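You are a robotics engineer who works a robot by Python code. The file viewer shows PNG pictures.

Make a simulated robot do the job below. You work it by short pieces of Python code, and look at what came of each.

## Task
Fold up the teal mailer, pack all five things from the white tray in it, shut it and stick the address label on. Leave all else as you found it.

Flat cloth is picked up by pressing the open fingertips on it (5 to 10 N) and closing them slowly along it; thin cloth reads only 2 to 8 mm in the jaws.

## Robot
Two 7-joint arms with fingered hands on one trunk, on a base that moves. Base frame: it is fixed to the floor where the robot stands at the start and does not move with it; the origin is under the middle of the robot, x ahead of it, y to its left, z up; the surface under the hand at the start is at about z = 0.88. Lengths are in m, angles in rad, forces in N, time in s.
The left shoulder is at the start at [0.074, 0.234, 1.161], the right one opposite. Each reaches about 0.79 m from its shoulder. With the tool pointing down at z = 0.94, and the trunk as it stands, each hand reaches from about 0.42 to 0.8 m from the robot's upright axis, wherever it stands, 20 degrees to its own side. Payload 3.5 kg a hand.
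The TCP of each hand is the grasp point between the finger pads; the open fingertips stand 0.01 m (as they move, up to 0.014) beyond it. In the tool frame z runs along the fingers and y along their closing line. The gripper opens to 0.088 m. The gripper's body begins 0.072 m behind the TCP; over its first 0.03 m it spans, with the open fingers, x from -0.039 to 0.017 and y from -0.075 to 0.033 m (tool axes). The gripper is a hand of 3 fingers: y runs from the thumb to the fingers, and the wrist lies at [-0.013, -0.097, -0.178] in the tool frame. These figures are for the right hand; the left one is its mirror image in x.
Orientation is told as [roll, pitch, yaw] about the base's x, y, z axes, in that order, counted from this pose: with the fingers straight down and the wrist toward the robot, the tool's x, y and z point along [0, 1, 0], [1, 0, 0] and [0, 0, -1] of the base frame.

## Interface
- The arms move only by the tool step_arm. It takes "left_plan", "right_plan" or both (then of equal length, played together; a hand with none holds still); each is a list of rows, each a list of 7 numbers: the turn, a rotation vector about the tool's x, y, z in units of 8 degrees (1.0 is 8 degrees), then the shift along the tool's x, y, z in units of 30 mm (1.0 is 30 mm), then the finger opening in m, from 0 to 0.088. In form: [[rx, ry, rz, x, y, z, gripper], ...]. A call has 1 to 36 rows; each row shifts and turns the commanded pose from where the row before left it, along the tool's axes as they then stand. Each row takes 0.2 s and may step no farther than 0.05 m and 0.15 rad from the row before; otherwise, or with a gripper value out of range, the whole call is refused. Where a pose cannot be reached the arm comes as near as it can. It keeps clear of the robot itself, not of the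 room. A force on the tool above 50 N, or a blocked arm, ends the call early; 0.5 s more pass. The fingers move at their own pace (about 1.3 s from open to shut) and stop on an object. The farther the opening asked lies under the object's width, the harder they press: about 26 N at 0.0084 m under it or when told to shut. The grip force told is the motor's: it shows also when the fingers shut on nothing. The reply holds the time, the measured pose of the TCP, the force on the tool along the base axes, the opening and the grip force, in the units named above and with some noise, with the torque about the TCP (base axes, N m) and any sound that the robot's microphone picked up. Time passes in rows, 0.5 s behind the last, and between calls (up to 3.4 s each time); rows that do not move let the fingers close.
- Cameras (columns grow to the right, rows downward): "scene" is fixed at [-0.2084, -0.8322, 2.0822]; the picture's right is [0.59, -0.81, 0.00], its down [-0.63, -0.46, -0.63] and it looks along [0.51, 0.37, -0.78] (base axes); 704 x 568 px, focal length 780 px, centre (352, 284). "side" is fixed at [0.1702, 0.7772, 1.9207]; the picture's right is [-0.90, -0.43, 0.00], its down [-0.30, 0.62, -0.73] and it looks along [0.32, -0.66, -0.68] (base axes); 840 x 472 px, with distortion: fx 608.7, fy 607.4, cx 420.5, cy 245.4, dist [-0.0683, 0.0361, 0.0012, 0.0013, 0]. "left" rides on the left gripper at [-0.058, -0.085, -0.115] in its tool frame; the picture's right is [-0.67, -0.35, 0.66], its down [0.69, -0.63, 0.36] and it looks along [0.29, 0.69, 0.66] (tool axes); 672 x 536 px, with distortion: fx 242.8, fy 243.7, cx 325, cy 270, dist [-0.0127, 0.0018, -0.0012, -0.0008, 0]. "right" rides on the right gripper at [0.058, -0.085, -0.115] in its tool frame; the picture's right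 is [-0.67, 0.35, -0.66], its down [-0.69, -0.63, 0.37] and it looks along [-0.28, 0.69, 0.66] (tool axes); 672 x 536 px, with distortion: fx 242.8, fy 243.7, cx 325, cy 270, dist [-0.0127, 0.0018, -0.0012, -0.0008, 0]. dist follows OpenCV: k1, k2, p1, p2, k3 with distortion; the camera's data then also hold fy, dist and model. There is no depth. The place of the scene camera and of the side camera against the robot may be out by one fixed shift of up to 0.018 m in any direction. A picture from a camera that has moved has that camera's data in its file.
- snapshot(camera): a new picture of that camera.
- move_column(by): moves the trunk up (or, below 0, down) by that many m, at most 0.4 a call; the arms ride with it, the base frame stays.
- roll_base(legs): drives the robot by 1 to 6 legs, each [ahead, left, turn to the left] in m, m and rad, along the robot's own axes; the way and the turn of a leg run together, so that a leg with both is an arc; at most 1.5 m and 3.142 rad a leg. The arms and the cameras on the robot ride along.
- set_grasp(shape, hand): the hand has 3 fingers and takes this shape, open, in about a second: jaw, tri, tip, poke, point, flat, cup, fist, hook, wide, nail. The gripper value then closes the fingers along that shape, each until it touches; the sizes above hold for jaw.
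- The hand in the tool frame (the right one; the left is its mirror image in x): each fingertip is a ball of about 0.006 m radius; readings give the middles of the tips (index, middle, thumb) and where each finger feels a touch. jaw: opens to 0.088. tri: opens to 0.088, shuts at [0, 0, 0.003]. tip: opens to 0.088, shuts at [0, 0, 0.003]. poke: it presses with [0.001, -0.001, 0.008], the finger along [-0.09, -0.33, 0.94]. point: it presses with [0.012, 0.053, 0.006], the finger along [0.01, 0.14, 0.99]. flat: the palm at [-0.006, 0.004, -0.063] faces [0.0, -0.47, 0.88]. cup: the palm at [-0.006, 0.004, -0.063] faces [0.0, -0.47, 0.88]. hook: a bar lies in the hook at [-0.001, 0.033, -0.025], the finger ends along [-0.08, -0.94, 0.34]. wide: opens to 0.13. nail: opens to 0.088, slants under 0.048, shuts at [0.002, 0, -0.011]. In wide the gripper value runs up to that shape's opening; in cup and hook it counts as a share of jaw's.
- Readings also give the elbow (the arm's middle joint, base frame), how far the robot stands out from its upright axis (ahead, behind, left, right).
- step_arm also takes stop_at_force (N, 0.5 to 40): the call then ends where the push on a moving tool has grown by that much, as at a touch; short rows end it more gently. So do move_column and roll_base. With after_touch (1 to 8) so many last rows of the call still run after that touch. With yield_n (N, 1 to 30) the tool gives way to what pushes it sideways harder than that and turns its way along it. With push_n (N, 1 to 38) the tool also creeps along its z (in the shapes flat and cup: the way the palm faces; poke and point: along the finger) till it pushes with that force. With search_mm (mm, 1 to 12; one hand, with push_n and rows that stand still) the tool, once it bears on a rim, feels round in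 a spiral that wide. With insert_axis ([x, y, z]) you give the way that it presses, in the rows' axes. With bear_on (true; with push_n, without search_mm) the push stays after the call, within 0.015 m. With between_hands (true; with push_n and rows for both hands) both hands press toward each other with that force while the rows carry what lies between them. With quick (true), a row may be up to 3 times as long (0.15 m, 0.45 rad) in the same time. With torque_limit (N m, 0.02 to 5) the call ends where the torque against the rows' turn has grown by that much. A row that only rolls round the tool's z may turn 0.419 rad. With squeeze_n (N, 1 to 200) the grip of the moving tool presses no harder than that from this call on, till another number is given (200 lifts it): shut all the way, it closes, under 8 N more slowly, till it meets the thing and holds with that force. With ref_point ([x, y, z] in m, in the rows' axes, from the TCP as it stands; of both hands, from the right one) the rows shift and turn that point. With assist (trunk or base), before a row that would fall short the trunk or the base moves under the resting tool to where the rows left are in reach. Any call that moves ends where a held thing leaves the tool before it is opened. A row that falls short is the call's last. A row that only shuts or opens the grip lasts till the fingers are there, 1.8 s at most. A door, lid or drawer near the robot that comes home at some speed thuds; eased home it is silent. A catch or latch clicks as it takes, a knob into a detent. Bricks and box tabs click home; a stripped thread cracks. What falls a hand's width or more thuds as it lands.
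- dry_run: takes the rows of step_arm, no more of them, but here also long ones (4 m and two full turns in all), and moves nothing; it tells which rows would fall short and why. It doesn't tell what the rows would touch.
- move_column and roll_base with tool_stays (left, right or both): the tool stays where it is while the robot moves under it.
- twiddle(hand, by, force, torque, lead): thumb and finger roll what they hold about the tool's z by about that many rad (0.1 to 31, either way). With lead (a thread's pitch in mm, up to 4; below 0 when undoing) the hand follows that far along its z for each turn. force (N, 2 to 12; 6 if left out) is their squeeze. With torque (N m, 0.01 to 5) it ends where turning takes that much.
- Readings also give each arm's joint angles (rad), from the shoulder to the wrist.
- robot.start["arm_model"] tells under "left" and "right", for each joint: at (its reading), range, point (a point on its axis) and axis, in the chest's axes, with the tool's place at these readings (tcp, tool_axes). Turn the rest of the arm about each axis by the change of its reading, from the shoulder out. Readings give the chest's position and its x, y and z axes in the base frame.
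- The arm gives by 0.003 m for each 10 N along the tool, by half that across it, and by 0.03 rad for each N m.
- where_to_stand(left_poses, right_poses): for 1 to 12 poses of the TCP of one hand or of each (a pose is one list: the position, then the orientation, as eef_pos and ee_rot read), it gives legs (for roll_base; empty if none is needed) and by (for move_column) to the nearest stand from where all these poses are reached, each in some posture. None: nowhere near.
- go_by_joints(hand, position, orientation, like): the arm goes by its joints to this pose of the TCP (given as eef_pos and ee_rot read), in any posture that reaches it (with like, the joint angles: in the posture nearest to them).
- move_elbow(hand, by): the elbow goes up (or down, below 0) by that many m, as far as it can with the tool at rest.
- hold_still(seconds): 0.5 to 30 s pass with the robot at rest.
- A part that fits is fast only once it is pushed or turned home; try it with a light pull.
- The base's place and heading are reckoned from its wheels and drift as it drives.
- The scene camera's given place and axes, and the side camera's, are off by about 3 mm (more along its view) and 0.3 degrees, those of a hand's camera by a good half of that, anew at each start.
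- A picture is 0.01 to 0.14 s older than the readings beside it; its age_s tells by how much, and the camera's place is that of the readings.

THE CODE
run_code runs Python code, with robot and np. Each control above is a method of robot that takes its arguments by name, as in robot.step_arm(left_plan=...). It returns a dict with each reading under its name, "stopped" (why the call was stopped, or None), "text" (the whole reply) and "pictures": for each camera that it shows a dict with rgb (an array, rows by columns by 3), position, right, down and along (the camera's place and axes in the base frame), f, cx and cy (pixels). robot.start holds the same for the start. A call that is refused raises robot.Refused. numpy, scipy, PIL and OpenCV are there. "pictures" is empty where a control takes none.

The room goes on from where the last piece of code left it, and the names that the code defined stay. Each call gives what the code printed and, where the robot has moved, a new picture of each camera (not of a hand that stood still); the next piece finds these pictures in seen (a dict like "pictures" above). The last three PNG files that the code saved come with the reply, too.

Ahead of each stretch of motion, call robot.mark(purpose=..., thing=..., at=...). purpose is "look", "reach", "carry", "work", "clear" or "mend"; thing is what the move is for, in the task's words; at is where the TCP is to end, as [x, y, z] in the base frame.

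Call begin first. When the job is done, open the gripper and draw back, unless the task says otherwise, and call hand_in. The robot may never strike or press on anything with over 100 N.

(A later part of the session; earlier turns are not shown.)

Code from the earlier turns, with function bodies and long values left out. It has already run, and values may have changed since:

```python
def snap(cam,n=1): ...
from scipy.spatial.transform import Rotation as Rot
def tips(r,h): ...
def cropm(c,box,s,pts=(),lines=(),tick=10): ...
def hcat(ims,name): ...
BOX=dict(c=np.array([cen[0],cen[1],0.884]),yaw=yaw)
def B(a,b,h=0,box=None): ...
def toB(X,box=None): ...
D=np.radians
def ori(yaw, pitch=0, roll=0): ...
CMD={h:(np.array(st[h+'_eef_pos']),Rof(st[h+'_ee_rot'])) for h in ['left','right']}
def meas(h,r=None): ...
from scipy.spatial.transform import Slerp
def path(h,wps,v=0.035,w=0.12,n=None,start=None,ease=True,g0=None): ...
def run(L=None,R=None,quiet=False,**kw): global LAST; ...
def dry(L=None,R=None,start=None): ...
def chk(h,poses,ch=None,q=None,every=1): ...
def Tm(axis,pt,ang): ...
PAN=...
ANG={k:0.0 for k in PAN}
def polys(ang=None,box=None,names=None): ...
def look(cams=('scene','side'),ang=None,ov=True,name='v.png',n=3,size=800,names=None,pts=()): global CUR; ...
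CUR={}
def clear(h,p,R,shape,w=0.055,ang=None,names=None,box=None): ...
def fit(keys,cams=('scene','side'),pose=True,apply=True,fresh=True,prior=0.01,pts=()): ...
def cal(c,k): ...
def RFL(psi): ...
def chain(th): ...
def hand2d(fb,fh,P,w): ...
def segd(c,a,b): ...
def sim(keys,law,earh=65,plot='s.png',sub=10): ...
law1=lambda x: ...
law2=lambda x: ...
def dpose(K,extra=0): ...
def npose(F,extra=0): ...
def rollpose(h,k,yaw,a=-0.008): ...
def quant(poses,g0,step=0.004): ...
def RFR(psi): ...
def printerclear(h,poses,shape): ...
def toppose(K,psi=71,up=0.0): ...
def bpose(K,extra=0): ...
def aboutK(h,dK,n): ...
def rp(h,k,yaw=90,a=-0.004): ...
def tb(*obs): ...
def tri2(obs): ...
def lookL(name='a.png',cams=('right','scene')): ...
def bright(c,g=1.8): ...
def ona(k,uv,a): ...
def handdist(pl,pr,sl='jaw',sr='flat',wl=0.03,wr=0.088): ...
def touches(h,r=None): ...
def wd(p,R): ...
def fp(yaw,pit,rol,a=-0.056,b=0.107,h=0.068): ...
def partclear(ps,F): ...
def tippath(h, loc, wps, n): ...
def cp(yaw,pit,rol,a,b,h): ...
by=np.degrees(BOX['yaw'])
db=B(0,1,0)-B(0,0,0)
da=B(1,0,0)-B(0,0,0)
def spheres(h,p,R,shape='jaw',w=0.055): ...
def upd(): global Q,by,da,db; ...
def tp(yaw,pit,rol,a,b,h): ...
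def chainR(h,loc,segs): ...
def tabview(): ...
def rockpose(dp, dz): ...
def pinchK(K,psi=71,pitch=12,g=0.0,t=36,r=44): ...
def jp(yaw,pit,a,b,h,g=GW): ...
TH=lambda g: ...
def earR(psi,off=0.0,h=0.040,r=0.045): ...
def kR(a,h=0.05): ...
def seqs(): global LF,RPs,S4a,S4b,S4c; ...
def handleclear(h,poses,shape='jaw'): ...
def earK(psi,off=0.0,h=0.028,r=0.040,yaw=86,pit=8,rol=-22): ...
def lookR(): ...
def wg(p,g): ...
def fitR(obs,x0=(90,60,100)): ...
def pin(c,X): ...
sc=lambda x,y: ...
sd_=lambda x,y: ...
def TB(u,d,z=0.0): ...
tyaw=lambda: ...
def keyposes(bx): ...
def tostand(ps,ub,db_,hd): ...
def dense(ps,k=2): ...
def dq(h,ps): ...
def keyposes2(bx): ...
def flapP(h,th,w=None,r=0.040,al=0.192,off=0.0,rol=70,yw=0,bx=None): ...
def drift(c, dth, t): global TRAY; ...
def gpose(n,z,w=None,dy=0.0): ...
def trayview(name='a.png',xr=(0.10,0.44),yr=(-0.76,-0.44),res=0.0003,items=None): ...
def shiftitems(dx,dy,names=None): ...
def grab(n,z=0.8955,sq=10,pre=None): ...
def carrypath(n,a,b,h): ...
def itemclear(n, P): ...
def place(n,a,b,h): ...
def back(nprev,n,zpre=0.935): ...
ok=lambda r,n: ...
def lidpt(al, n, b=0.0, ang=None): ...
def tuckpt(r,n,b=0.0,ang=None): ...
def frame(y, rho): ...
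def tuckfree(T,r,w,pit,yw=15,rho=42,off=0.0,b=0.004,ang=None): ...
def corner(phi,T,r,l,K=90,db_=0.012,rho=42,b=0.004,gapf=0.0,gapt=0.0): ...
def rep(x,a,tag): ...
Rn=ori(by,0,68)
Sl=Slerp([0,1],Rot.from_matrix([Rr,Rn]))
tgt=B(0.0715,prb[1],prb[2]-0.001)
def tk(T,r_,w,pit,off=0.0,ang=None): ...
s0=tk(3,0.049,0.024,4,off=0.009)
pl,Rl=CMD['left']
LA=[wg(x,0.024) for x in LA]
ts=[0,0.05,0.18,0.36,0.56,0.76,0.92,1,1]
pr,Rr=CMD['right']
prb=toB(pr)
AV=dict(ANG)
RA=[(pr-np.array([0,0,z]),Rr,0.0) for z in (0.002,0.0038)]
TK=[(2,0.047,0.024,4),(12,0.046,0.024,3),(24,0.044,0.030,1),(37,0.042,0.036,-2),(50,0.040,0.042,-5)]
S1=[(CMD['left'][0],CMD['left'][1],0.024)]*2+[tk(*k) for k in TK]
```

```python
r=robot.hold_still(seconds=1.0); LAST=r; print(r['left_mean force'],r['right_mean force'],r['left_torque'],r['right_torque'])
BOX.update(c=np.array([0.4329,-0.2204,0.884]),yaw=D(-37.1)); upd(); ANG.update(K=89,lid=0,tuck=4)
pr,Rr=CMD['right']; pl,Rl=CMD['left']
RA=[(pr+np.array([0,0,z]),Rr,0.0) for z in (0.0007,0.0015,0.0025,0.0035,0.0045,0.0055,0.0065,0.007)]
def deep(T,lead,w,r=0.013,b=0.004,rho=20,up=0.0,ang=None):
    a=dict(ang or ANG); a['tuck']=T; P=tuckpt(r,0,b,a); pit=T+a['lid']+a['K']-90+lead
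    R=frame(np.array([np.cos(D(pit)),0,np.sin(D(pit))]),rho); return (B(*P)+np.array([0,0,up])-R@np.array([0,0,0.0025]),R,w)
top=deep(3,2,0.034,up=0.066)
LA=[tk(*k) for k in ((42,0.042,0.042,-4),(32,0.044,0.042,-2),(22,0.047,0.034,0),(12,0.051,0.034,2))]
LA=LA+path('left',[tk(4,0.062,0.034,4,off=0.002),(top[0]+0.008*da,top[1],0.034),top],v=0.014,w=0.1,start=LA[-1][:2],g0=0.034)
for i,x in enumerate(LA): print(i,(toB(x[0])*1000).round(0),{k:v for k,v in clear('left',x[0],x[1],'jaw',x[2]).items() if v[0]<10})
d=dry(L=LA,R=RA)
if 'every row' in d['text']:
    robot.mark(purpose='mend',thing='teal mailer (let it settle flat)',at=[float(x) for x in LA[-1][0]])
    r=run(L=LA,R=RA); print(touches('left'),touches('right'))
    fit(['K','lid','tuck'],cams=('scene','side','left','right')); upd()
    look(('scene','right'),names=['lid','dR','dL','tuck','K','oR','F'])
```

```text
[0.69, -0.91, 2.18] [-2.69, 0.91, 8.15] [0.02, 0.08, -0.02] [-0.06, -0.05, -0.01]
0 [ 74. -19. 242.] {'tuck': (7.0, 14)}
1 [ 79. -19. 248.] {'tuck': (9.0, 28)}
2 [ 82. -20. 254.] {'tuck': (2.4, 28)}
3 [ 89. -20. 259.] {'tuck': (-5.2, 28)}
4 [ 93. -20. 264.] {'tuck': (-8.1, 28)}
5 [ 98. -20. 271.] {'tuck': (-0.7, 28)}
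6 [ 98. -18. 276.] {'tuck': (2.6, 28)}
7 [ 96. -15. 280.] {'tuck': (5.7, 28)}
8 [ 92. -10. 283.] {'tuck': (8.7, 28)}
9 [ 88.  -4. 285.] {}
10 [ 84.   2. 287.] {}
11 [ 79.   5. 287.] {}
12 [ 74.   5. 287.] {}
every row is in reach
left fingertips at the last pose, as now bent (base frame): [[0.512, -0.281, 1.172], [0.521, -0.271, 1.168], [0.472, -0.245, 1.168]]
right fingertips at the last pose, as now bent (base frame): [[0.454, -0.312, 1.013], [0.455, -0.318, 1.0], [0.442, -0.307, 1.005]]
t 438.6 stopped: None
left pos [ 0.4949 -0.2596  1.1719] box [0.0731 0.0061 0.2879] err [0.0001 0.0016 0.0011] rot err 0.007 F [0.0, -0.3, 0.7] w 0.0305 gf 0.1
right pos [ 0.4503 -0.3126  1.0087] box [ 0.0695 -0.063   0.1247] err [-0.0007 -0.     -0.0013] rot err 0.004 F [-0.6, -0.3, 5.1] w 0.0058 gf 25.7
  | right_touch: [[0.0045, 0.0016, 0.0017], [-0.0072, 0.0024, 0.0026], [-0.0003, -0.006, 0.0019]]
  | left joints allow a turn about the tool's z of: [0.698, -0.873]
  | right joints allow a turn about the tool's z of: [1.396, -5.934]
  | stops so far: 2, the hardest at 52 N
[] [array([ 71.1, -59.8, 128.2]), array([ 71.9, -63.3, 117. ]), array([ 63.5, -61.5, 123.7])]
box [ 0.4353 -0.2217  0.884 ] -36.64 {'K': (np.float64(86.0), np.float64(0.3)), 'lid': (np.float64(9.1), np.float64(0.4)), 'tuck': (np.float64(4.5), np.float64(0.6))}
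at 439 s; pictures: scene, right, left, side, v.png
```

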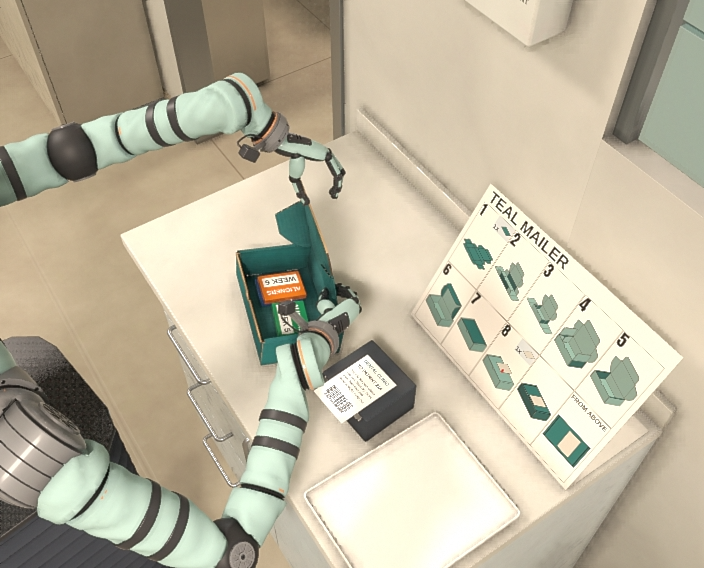

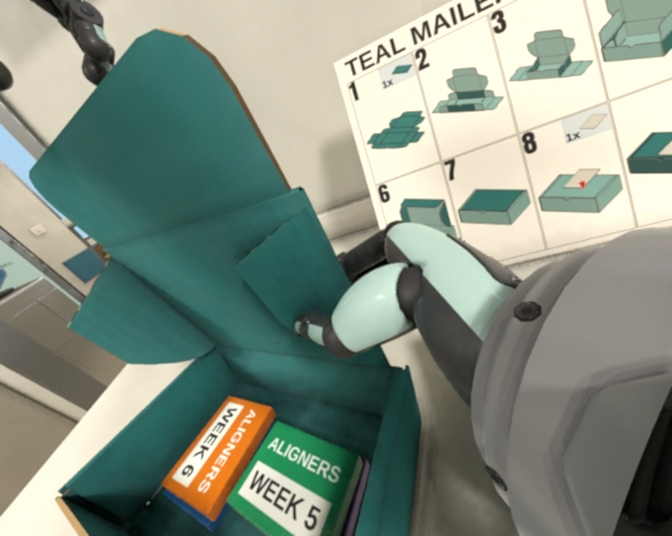

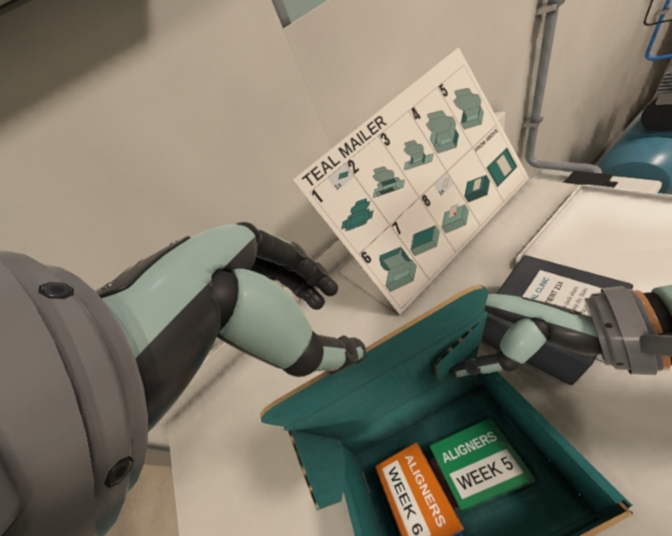

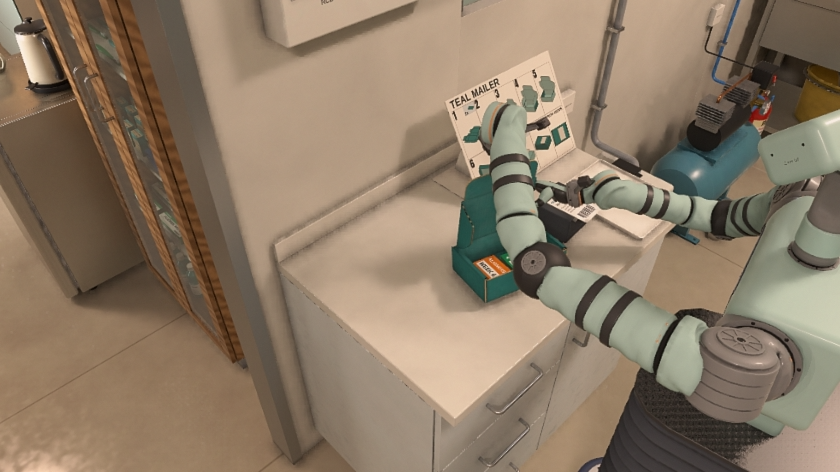

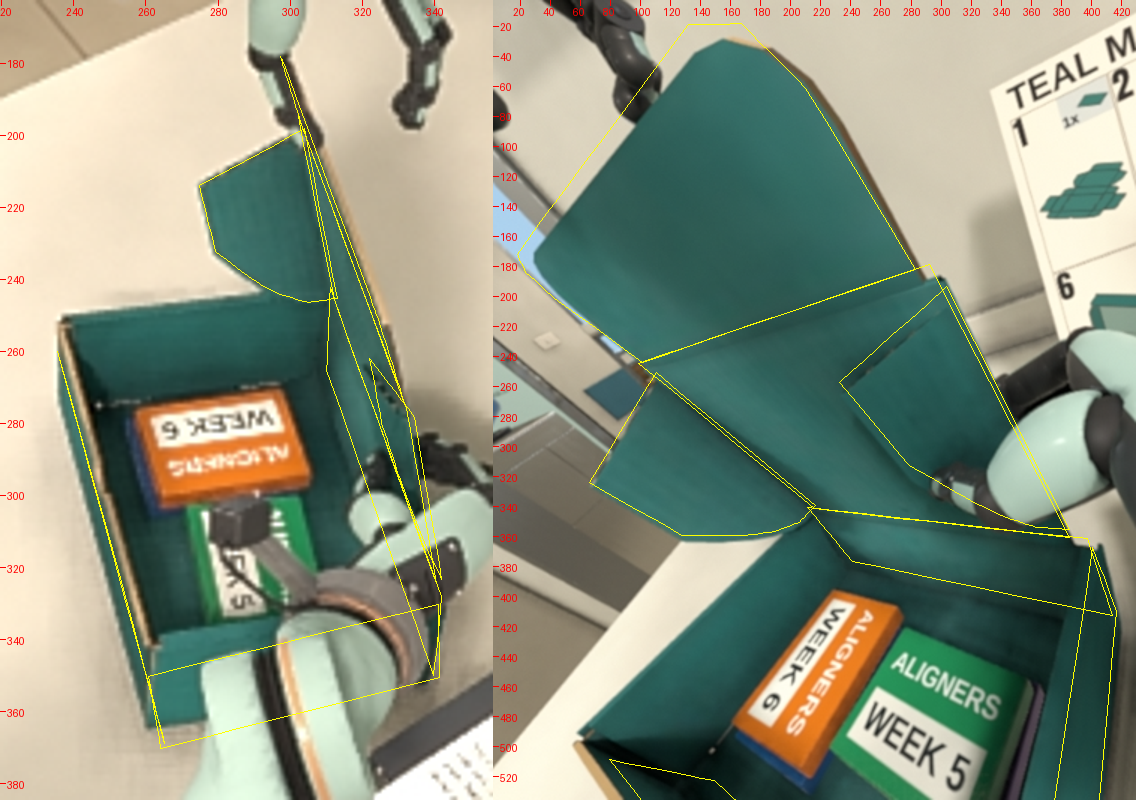

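```python
import inspect
print(PAN)
look(('scene','side'),ov=False,name='a.png',size=900)
look(('scene','side'),ov=True,name='b.png',size=900)
```

```text
{'base': (None, None, None, [(-71, -108.5), (-71, 108.5), (71, 108.5), (71, -108.5)]), 'F': ('base', (0, 1, 0), (-71, 0), [(-71, -105), (-136, -105), (-136, 105), (-71, 105)]), 'K': ('base', (0, -1, 0), (71, 0), [(71, -105), (138, -105), (138, 105), (71, 105)]), 'lid': ('K', (0, -1, 0), (138, 0), [(138, -96.5), (278, -96.5), (278, 96.5), (138, 96.5)]), 'tuck': ('lid', (0, -1, 0), (278, 0), [(278, -92), (318, -92), (330, -87), (335, -76), (335, 76), (330, 87), (318, 92), (278, 92)]), 'eFL': ('F', (1, 0, 0), (0, 105), [(-74, 105), (-74, 168), (-78, 172), (-119, 172), (-131, 147), (-134, 105)]), 'eKL': ('K', (1, 0, 0), (0, 105), [(75, 105), (75, 168), (79, 172), (119, 172), (131, 147), (134, 105)]), 'oL': ('base', (1, 0, 0), (0, 108.5), [(-72, 108.5), (-72, 172.5), (72, 172.5), (72, 108.5)]), 'sL': ('oL', (1, 0, 0), (0, 172.5), [(-69, 172.5), (-69, 180.5), (69, 180.5), (69, 172.5)]), 'iL': ('sL', (1, 0, 0), (0, 180.5), [(-68, 180.5), (-65.5, 243), (65.5, 243), (68, 180.5)]), 'dL': ('lid', (1, 0, 0), (0, 96.5), [(140, 96.5), (143, 112), (155, 126), (172, 138), (200, 153), (250, 153), (270, 96.5)]), 'eFR': ('F', (-1, 0, 0), (0, -105), [(-74, -105), (-74, -168), (-78, -172), (-119, -172), (-131, -147), (-134, -105)]), 'eKR': ('K', (-1, 0, 0), (0, -105), [(75, -105), (75, -168), (79, -172), (119, -172), (131, -147), (134, -105)]), 'oR': ('base', (-1, 0, 0), (0, -108.5), [(-72, -108.5), (-72, -172.5), (72, -172.5), (72, -108.5)]), 'sR': ('oR', (-1, 0, 0), (0, -172.5), [(-69, -172.5), (-69, -180.5), (69, -180.5), (69, -172.5)]), 'iR': ('sR', (-1, 0, 0), (0, -180.5), [(-68, -180.5), (-65.5, -243), (65.5, -243), (68, -180.5)]),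 'dR': ('lid', (-1, 0, 0), (0, -96.5), [(140, -96.5), (143, -112), (155, -126), (172, -138), (200, -153), (250, -153), (270, -96.5)])}
at 439 s; pictures: a.png, b.png
```

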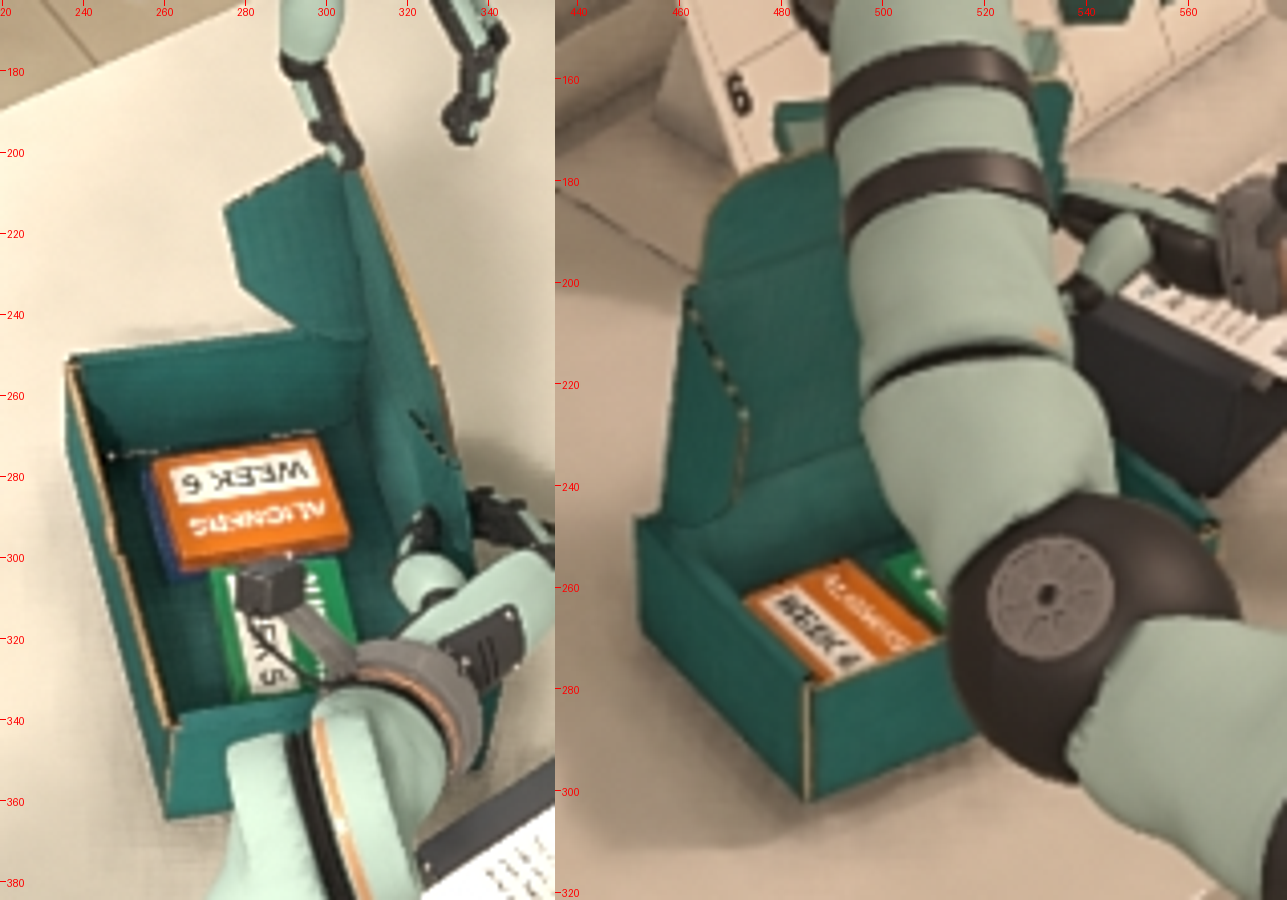

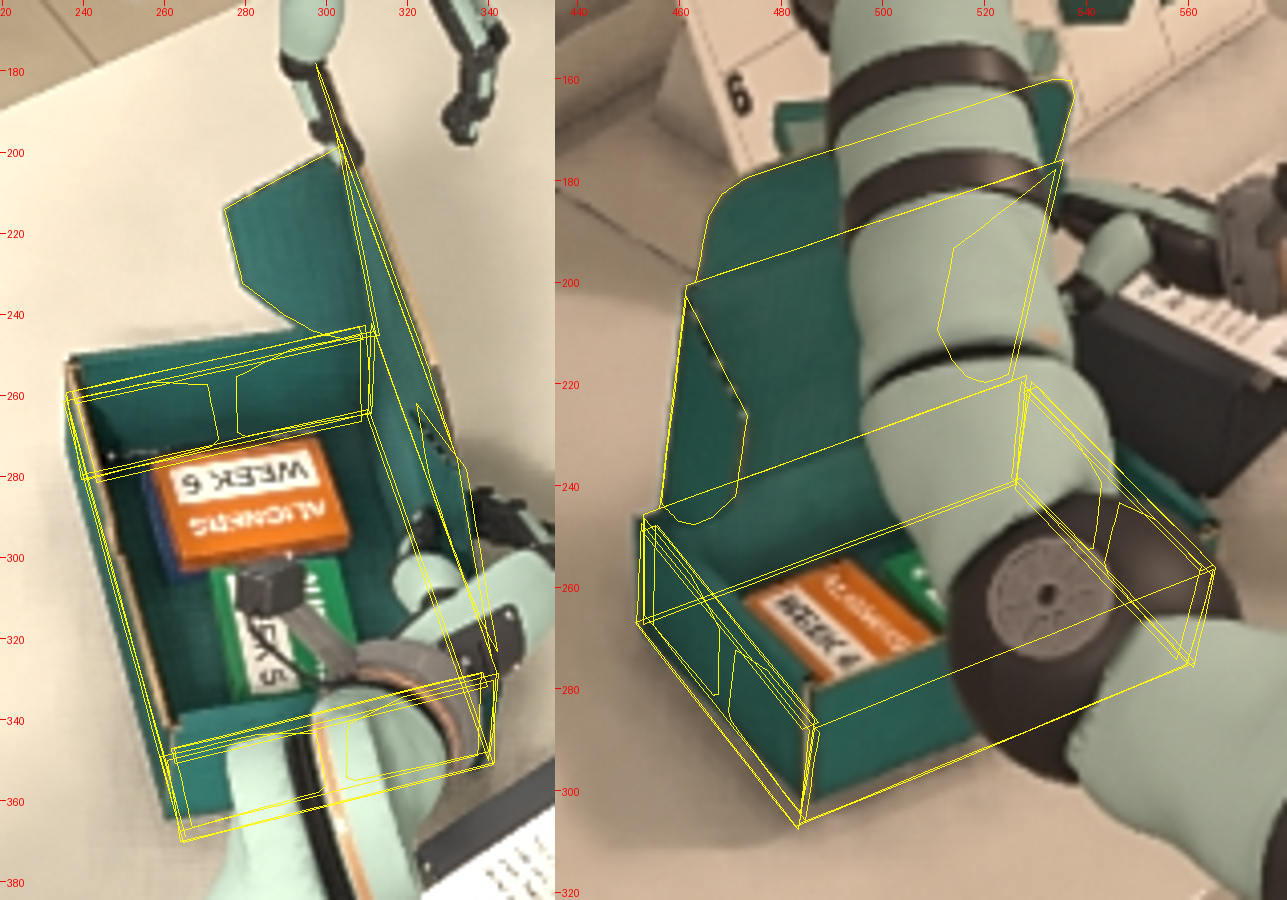

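```python
def panT(n,ang):
    if n=='base': return Tm((0,1,0),(71,0),ang.get('base',0.0))
    par,ax,pt,_=PAN[n]; return panT(par,ang)@Tm(ax,pt,ang.get(n,0))
ANG['base']=5.0; ANG['K']=90; ANG['lid']=10
fit(['base','K','lid','tuck'],fresh=False); upd()
look(('scene','side'),ov=True,name='b.png',size=900)
for h in ('left','right'):
    p,R=meas(h); print(h,toB(p),LAST[h+'_ft_force'],(toB(tips(LAST,h))*1000).round(1))
print(lidpt(0.138,0),lidpt(0.2,0),lidpt(0.278,0),tuckpt(0.056,0))
ims=[]
for k in ('left','right'):
    CUR[k]=cal(snap(k,2),k); ims.append(cropm(CUR[k],(0,0,672,536),1.3,lines=polys(),tick=50))
hcat(ims,'c.png')
```

```text
box [ 0.4311 -0.2194  0.884 ] -36.89 {'base': (np.float64(9.3), np.float64(1.3)), 'K': (np.float64(92.8), np.float64(2.2)), 'lid': (np.float64(11.2), np.float64(2.9)), 'tuck': (np.float64(6.3), np.float64(5.3))}
left [0.0752 0.0061 0.2879] [0.0, -0.3, 0.7] [[ 98.2   0.2 288.5]
 [ 98.1  13.3 283.3]
 [ 51.9   4.8 284.5]]
right [ 0.0713 -0.063   0.1247] [-0.6, -0.3, 5.1] [[ 75.9 -60.3 129.1]
 [ 78.5 -64.5 115.9]
 [ 63.  -61.5 124.2]]
[0.0786 0.     0.0651] [0.0736 0.     0.1269] [0.0672 0.     0.2046] [0.0565 0.     0.2596]
at 439 s; pictures: b.png, c.png
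```

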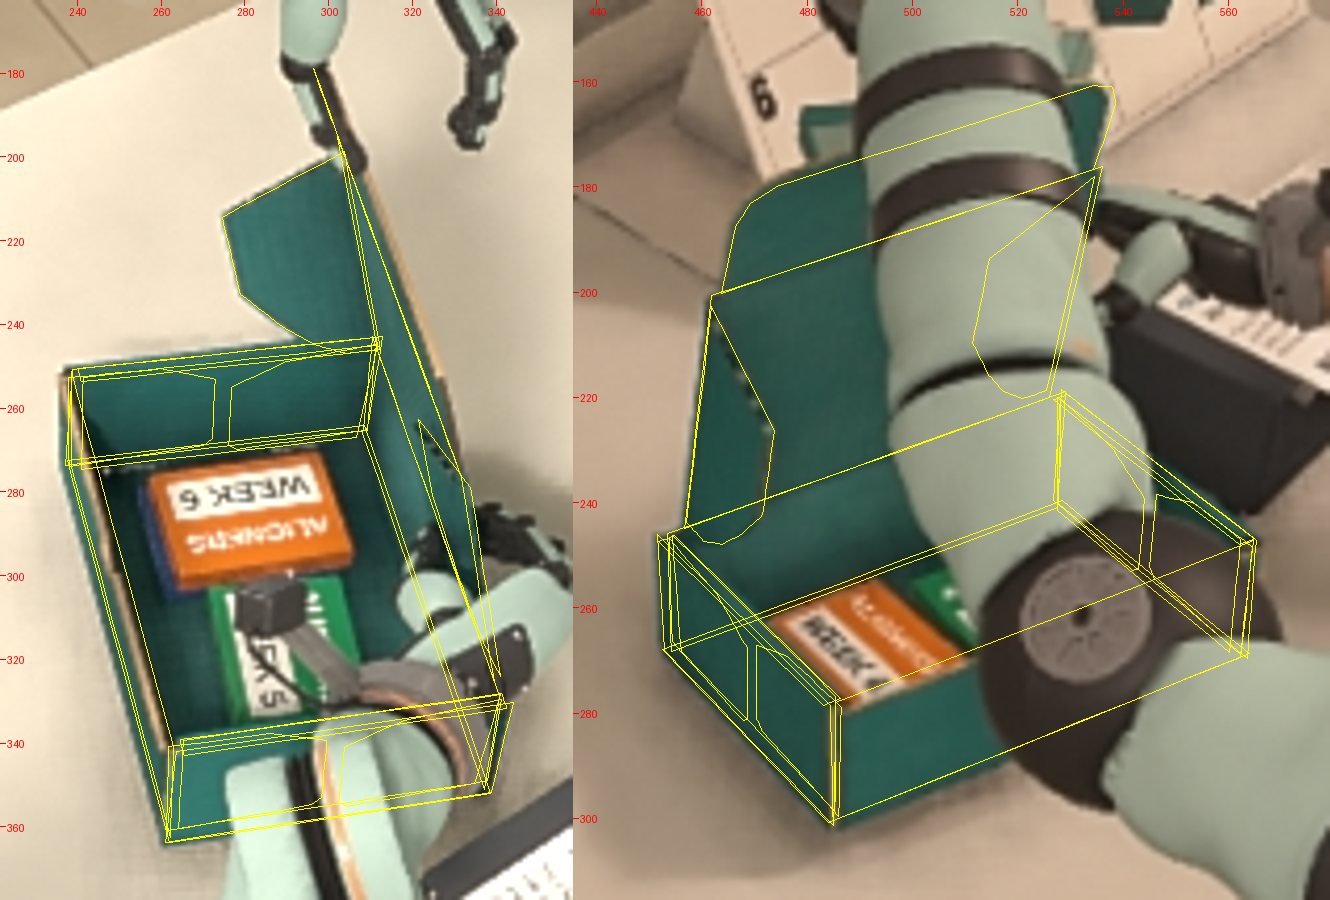

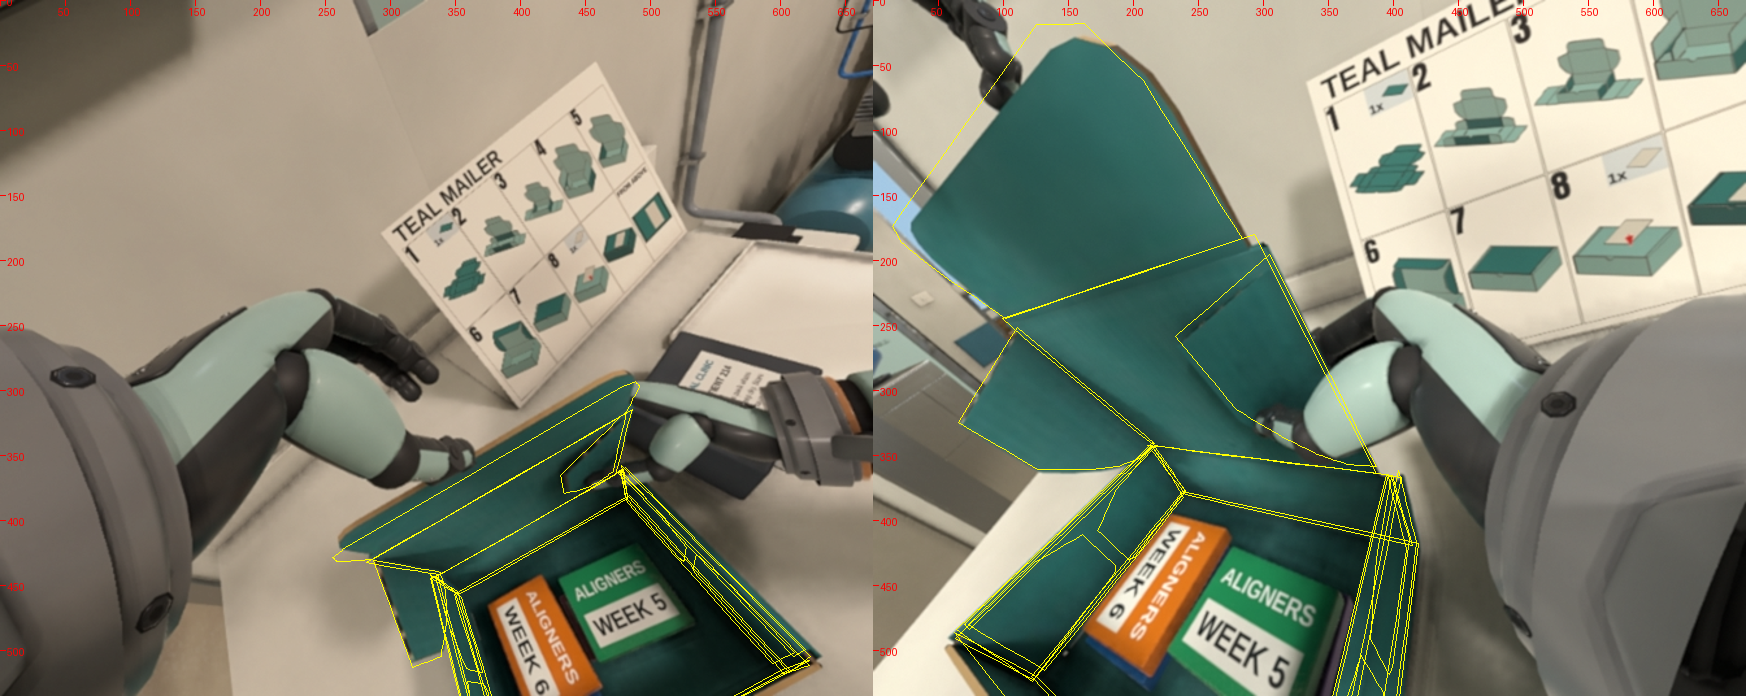

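```python
tR=CMD['right'][0]-0.0105*da+np.array([0,0,0.0015])
robot.mark(purpose='mend',thing='teal mailer',at=list(tR))
tL=CMD['left'][0]-0.019*da
r=run(L=path('left',[(tL,CMD['left'][1],0.034)],n=5),R=path('right',[(tR,CMD['right'][1],0.0)],n=5))
ANG.update(base=1.0,K=92,lid=3,tuck=4)
fit(['base','K','lid','tuck']); upd()
look(('scene','side'),ov=True,name='b.png',size=900)
for h in ('left','right'):
    p,R=meas(h); print(h,toB(p),LAST[h+'_ft_force'],(toB(tips(LAST,h))*1000).round(1))
print(lidpt(0.138,0),lidpt(0.2,0),lidpt(0.278,0),tuckpt(0.056,0))
ims=[]
for k in ('left','right'):
    CUR[k]=cal(snap(k,2),k); ims.append(cropm(CUR[k],(0,0,672,536),1.3,lines=polys(),tick=50))
hcat(ims,'c.png')
```

```text
t 440.1 stopped: None
left pos [ 0.4782 -0.2498  1.1716] box [0.056  0.0039 0.2876] err [-0.0015 -0.      0.0008] rot err 0.007 F [-0.1, 0.6, 0.0] w 0.0305 gf 0.0
right pos [ 0.4427 -0.307   1.01  ] box [ 0.0619 -0.0631  0.126 ] err [ 0.0001 -0.0007 -0.0015] rot err 0.006 F [-1.5, -0.3, 2.6] w 0.0058 gf 26.0
  | right_touch: [[0.0051, 0.0021, 0.0016], [-0.0091, 0.003, 0.0019], [0.0002, -0.0064, 0.0017]]
  | left joints allow a turn about the tool's z of: [0.873, -1.222]
  | right joints allow a turn about the tool's z of: [1.222, -5.76]
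  | stops so far: 2, the hardest at 52 N
box [ 0.4337 -0.22    0.884 ] -36.86 {'base': (np.float64(1.4), np.float64(1.3)), 'K': (np.float64(92.1), np.float64(2.0)), 'lid': (np.float64(8.0), np.float64(2.4)), 'tuck': (np.float64(5.1), np.float64(3.9))}
left [0.0535 0.0029 0.2876] [-0.1, 0.6, 0.0] [[ 76.5  -3.  288.2]
 [ 76.4  10.  283. ]
 [ 30.2   1.6 284.2]]
right [ 0.0594 -0.0642  0.126 ] [-1.5, -0.3, 2.6] [[ 64.  -61.4 130.4]
 [ 66.6 -65.7 117.2]
 [ 50.4 -64.3 124.7]]
[0.0701 0.     0.0655] [0.0608 0.     0.1268] [0.0489 0.     0.2039] [0.0355 0.     0.2583]
at 440 s; pictures: scene, right, left, side, b.png, c.png
```

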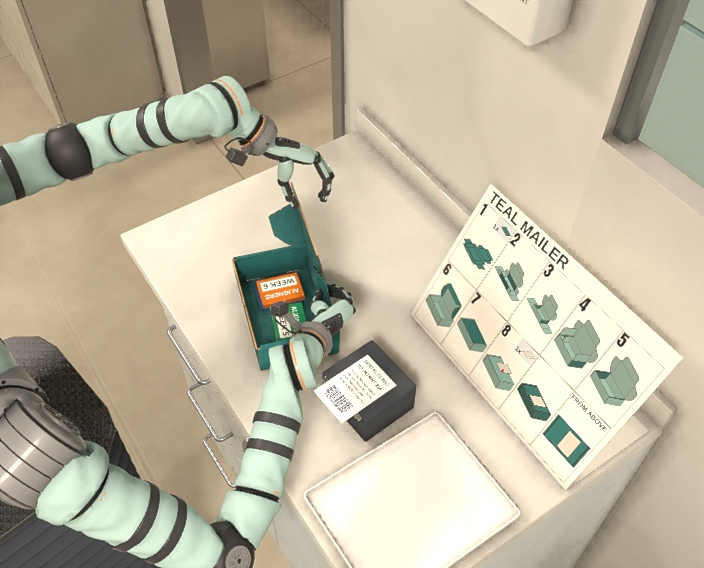

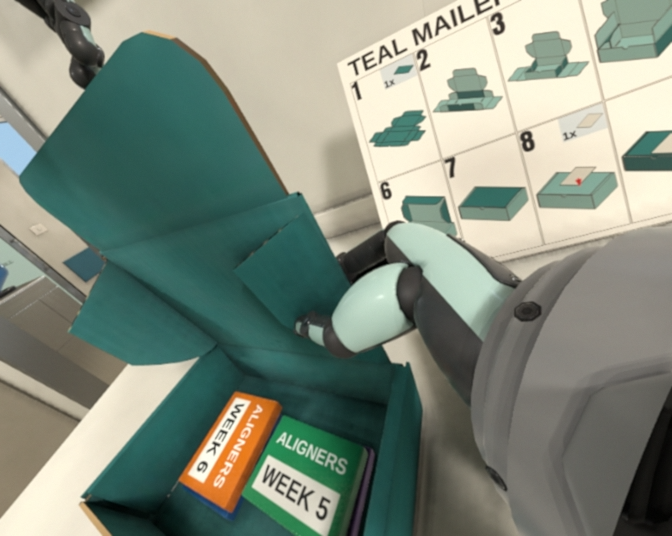

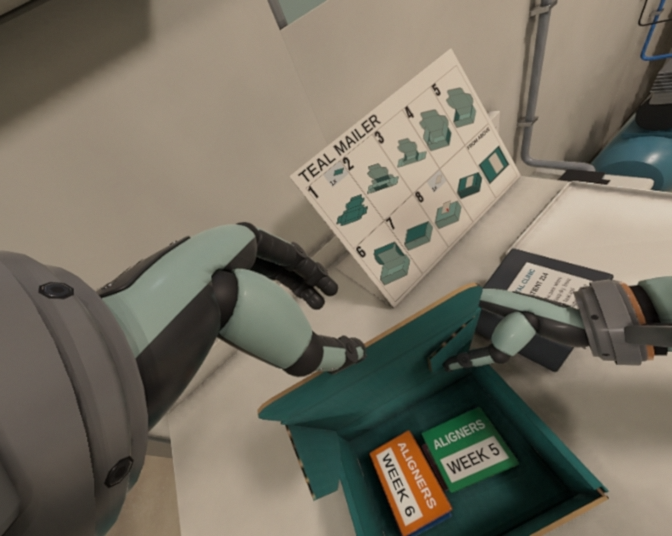

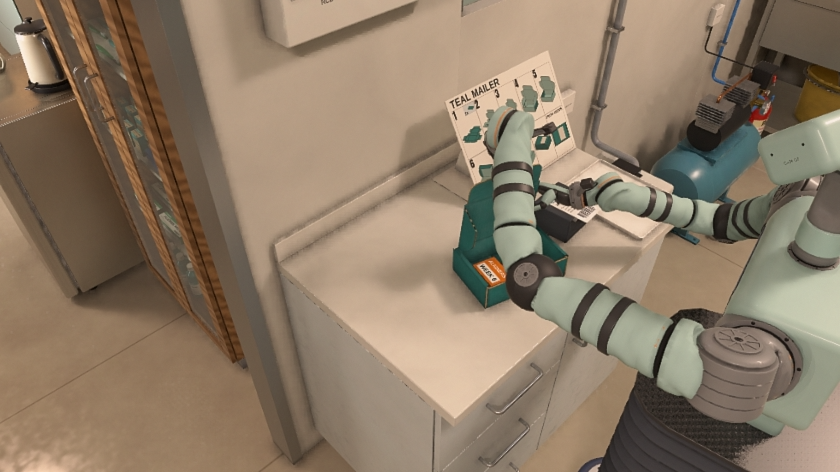

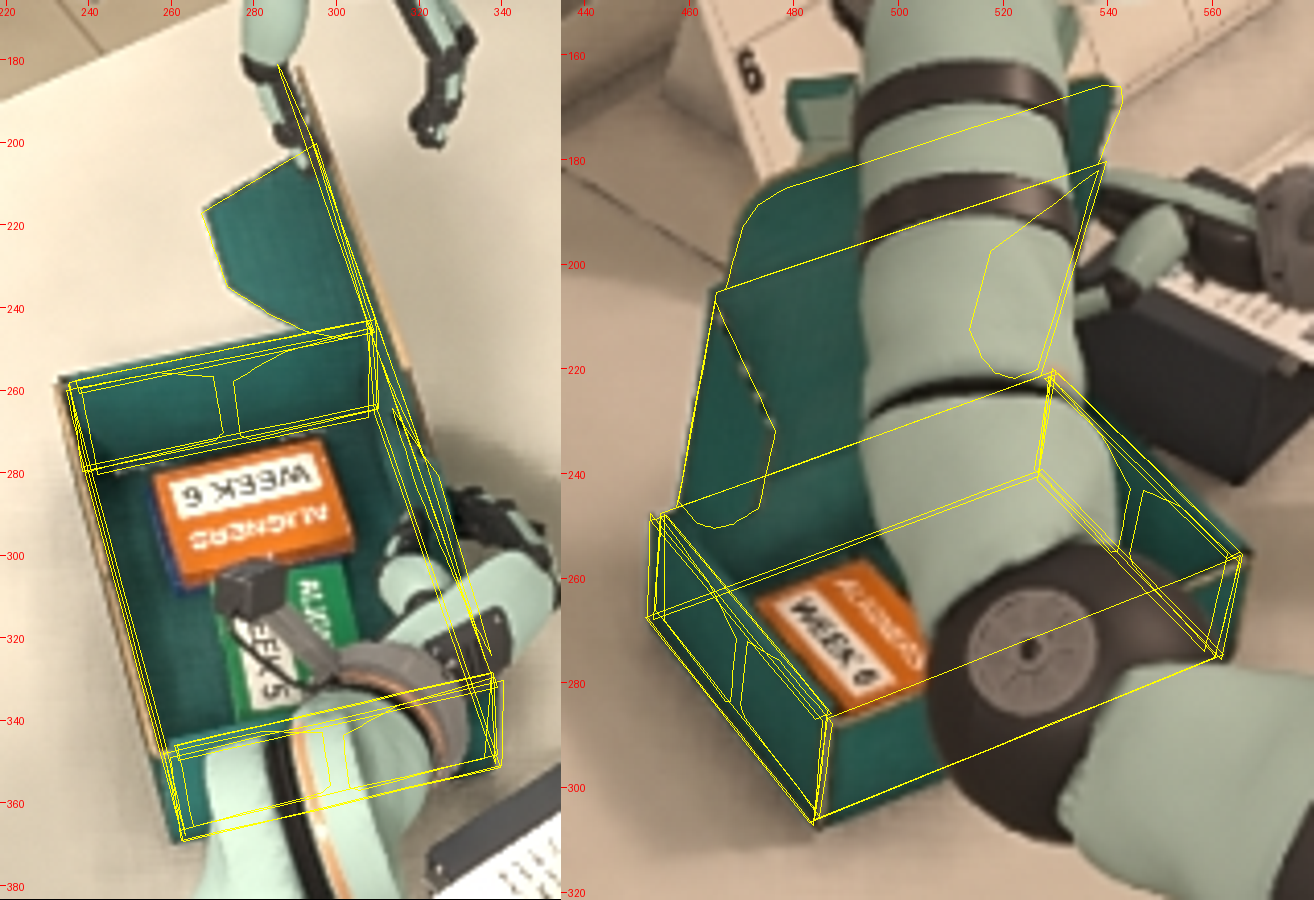

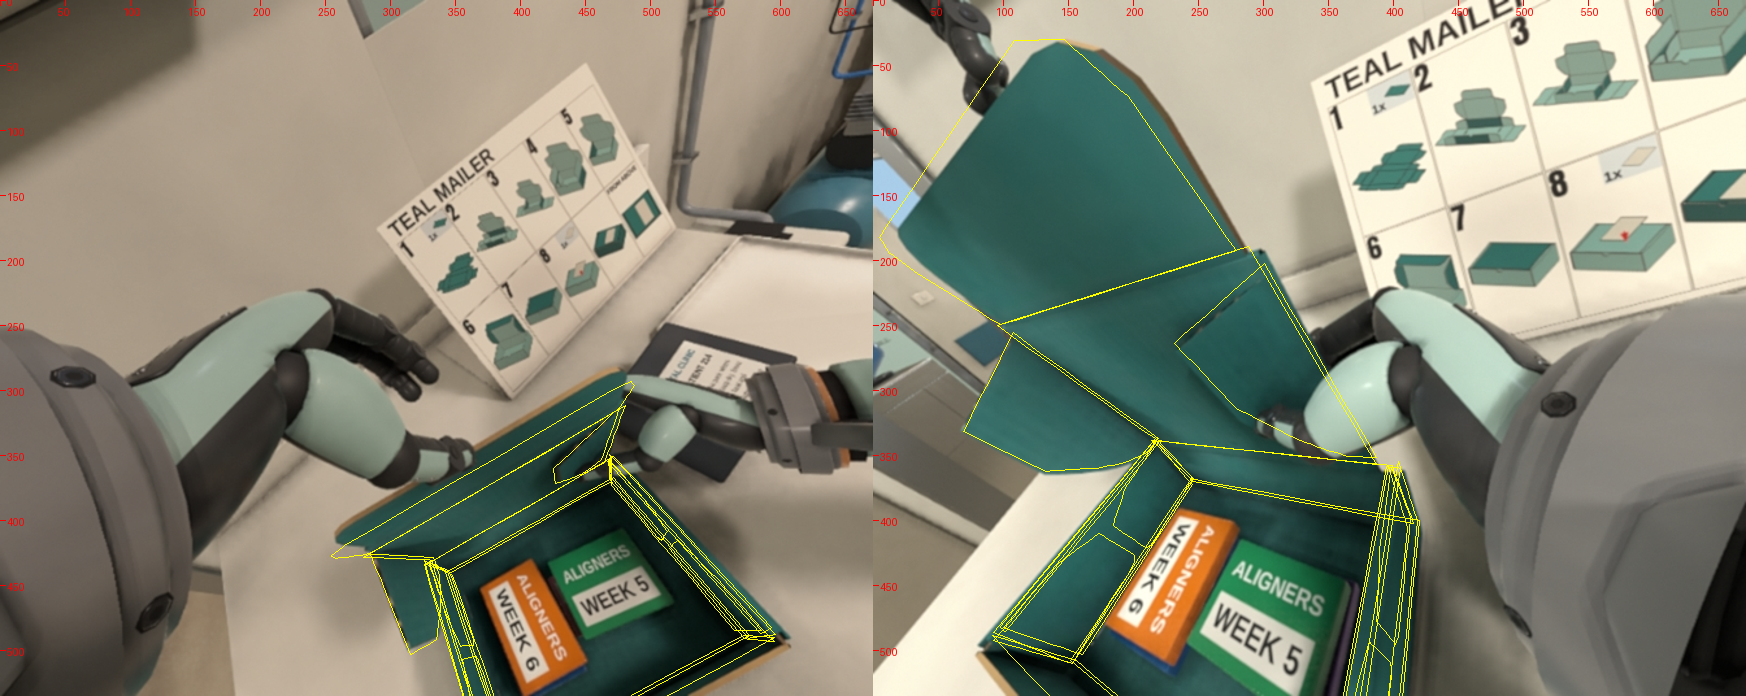

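```python
ANG.update(base=0.0,K=90,lid=8,tuck=1,F=84)
fit(['F','K','lid','tuck'],cams=('scene','side'),fresh=False); upd()
print(lidpt(0.138,0),lidpt(0.2,0),lidpt(0.278,0),tuckpt(0.056,0))
sv=(dict(ANG),dict(BOX))
fit(['F','K','lid','tuck'],cams=('scene','side','left','right'),fresh=False); upd()
print(lidpt(0.138,0),lidpt(0.2,0),lidpt(0.278,0),tuckpt(0.056,0))
ims=[]
for k in ('left','right'):
    ims.append(cropm(CUR[k],(0,0,672,536),1.3,lines=polys(),tick=50))
hcat(ims,'c.png')
look(('scene','side'),ov=True,name='b.png',size=900)
```

```text
box [ 0.4338 -0.2204  0.884 ] -36.8 {'F': (np.float64(95.4), np.float64(99.5)), 'K': (np.float64(90.9), np.float64(1.5)), 'lid': (np.float64(7.8), np.float64(2.2)), 'tuck': (np.float64(5.0), np.float64(4.0))}
[0.0699 0.     0.0655] [0.0605 0.     0.1268] [0.0487 0.     0.2039] [0.0353 0.     0.2583]
box [ 0.4343 -0.2212  0.884 ] -36.52 {'F': (np.float64(85.5), np.float64(0.6)), 'K': (np.float64(91.1), np.float64(0.3)), 'lid': (np.float64(7.8), np.float64(0.5)), 'tuck': (np.float64(0.8), np.float64(0.6))}
[0.0697 0.     0.0655] [0.0602 0.     0.1267] [0.0482 0.     0.2038] [0.0388 0.     0.259 ]
at 440 s; pictures: c.png, b.png
```

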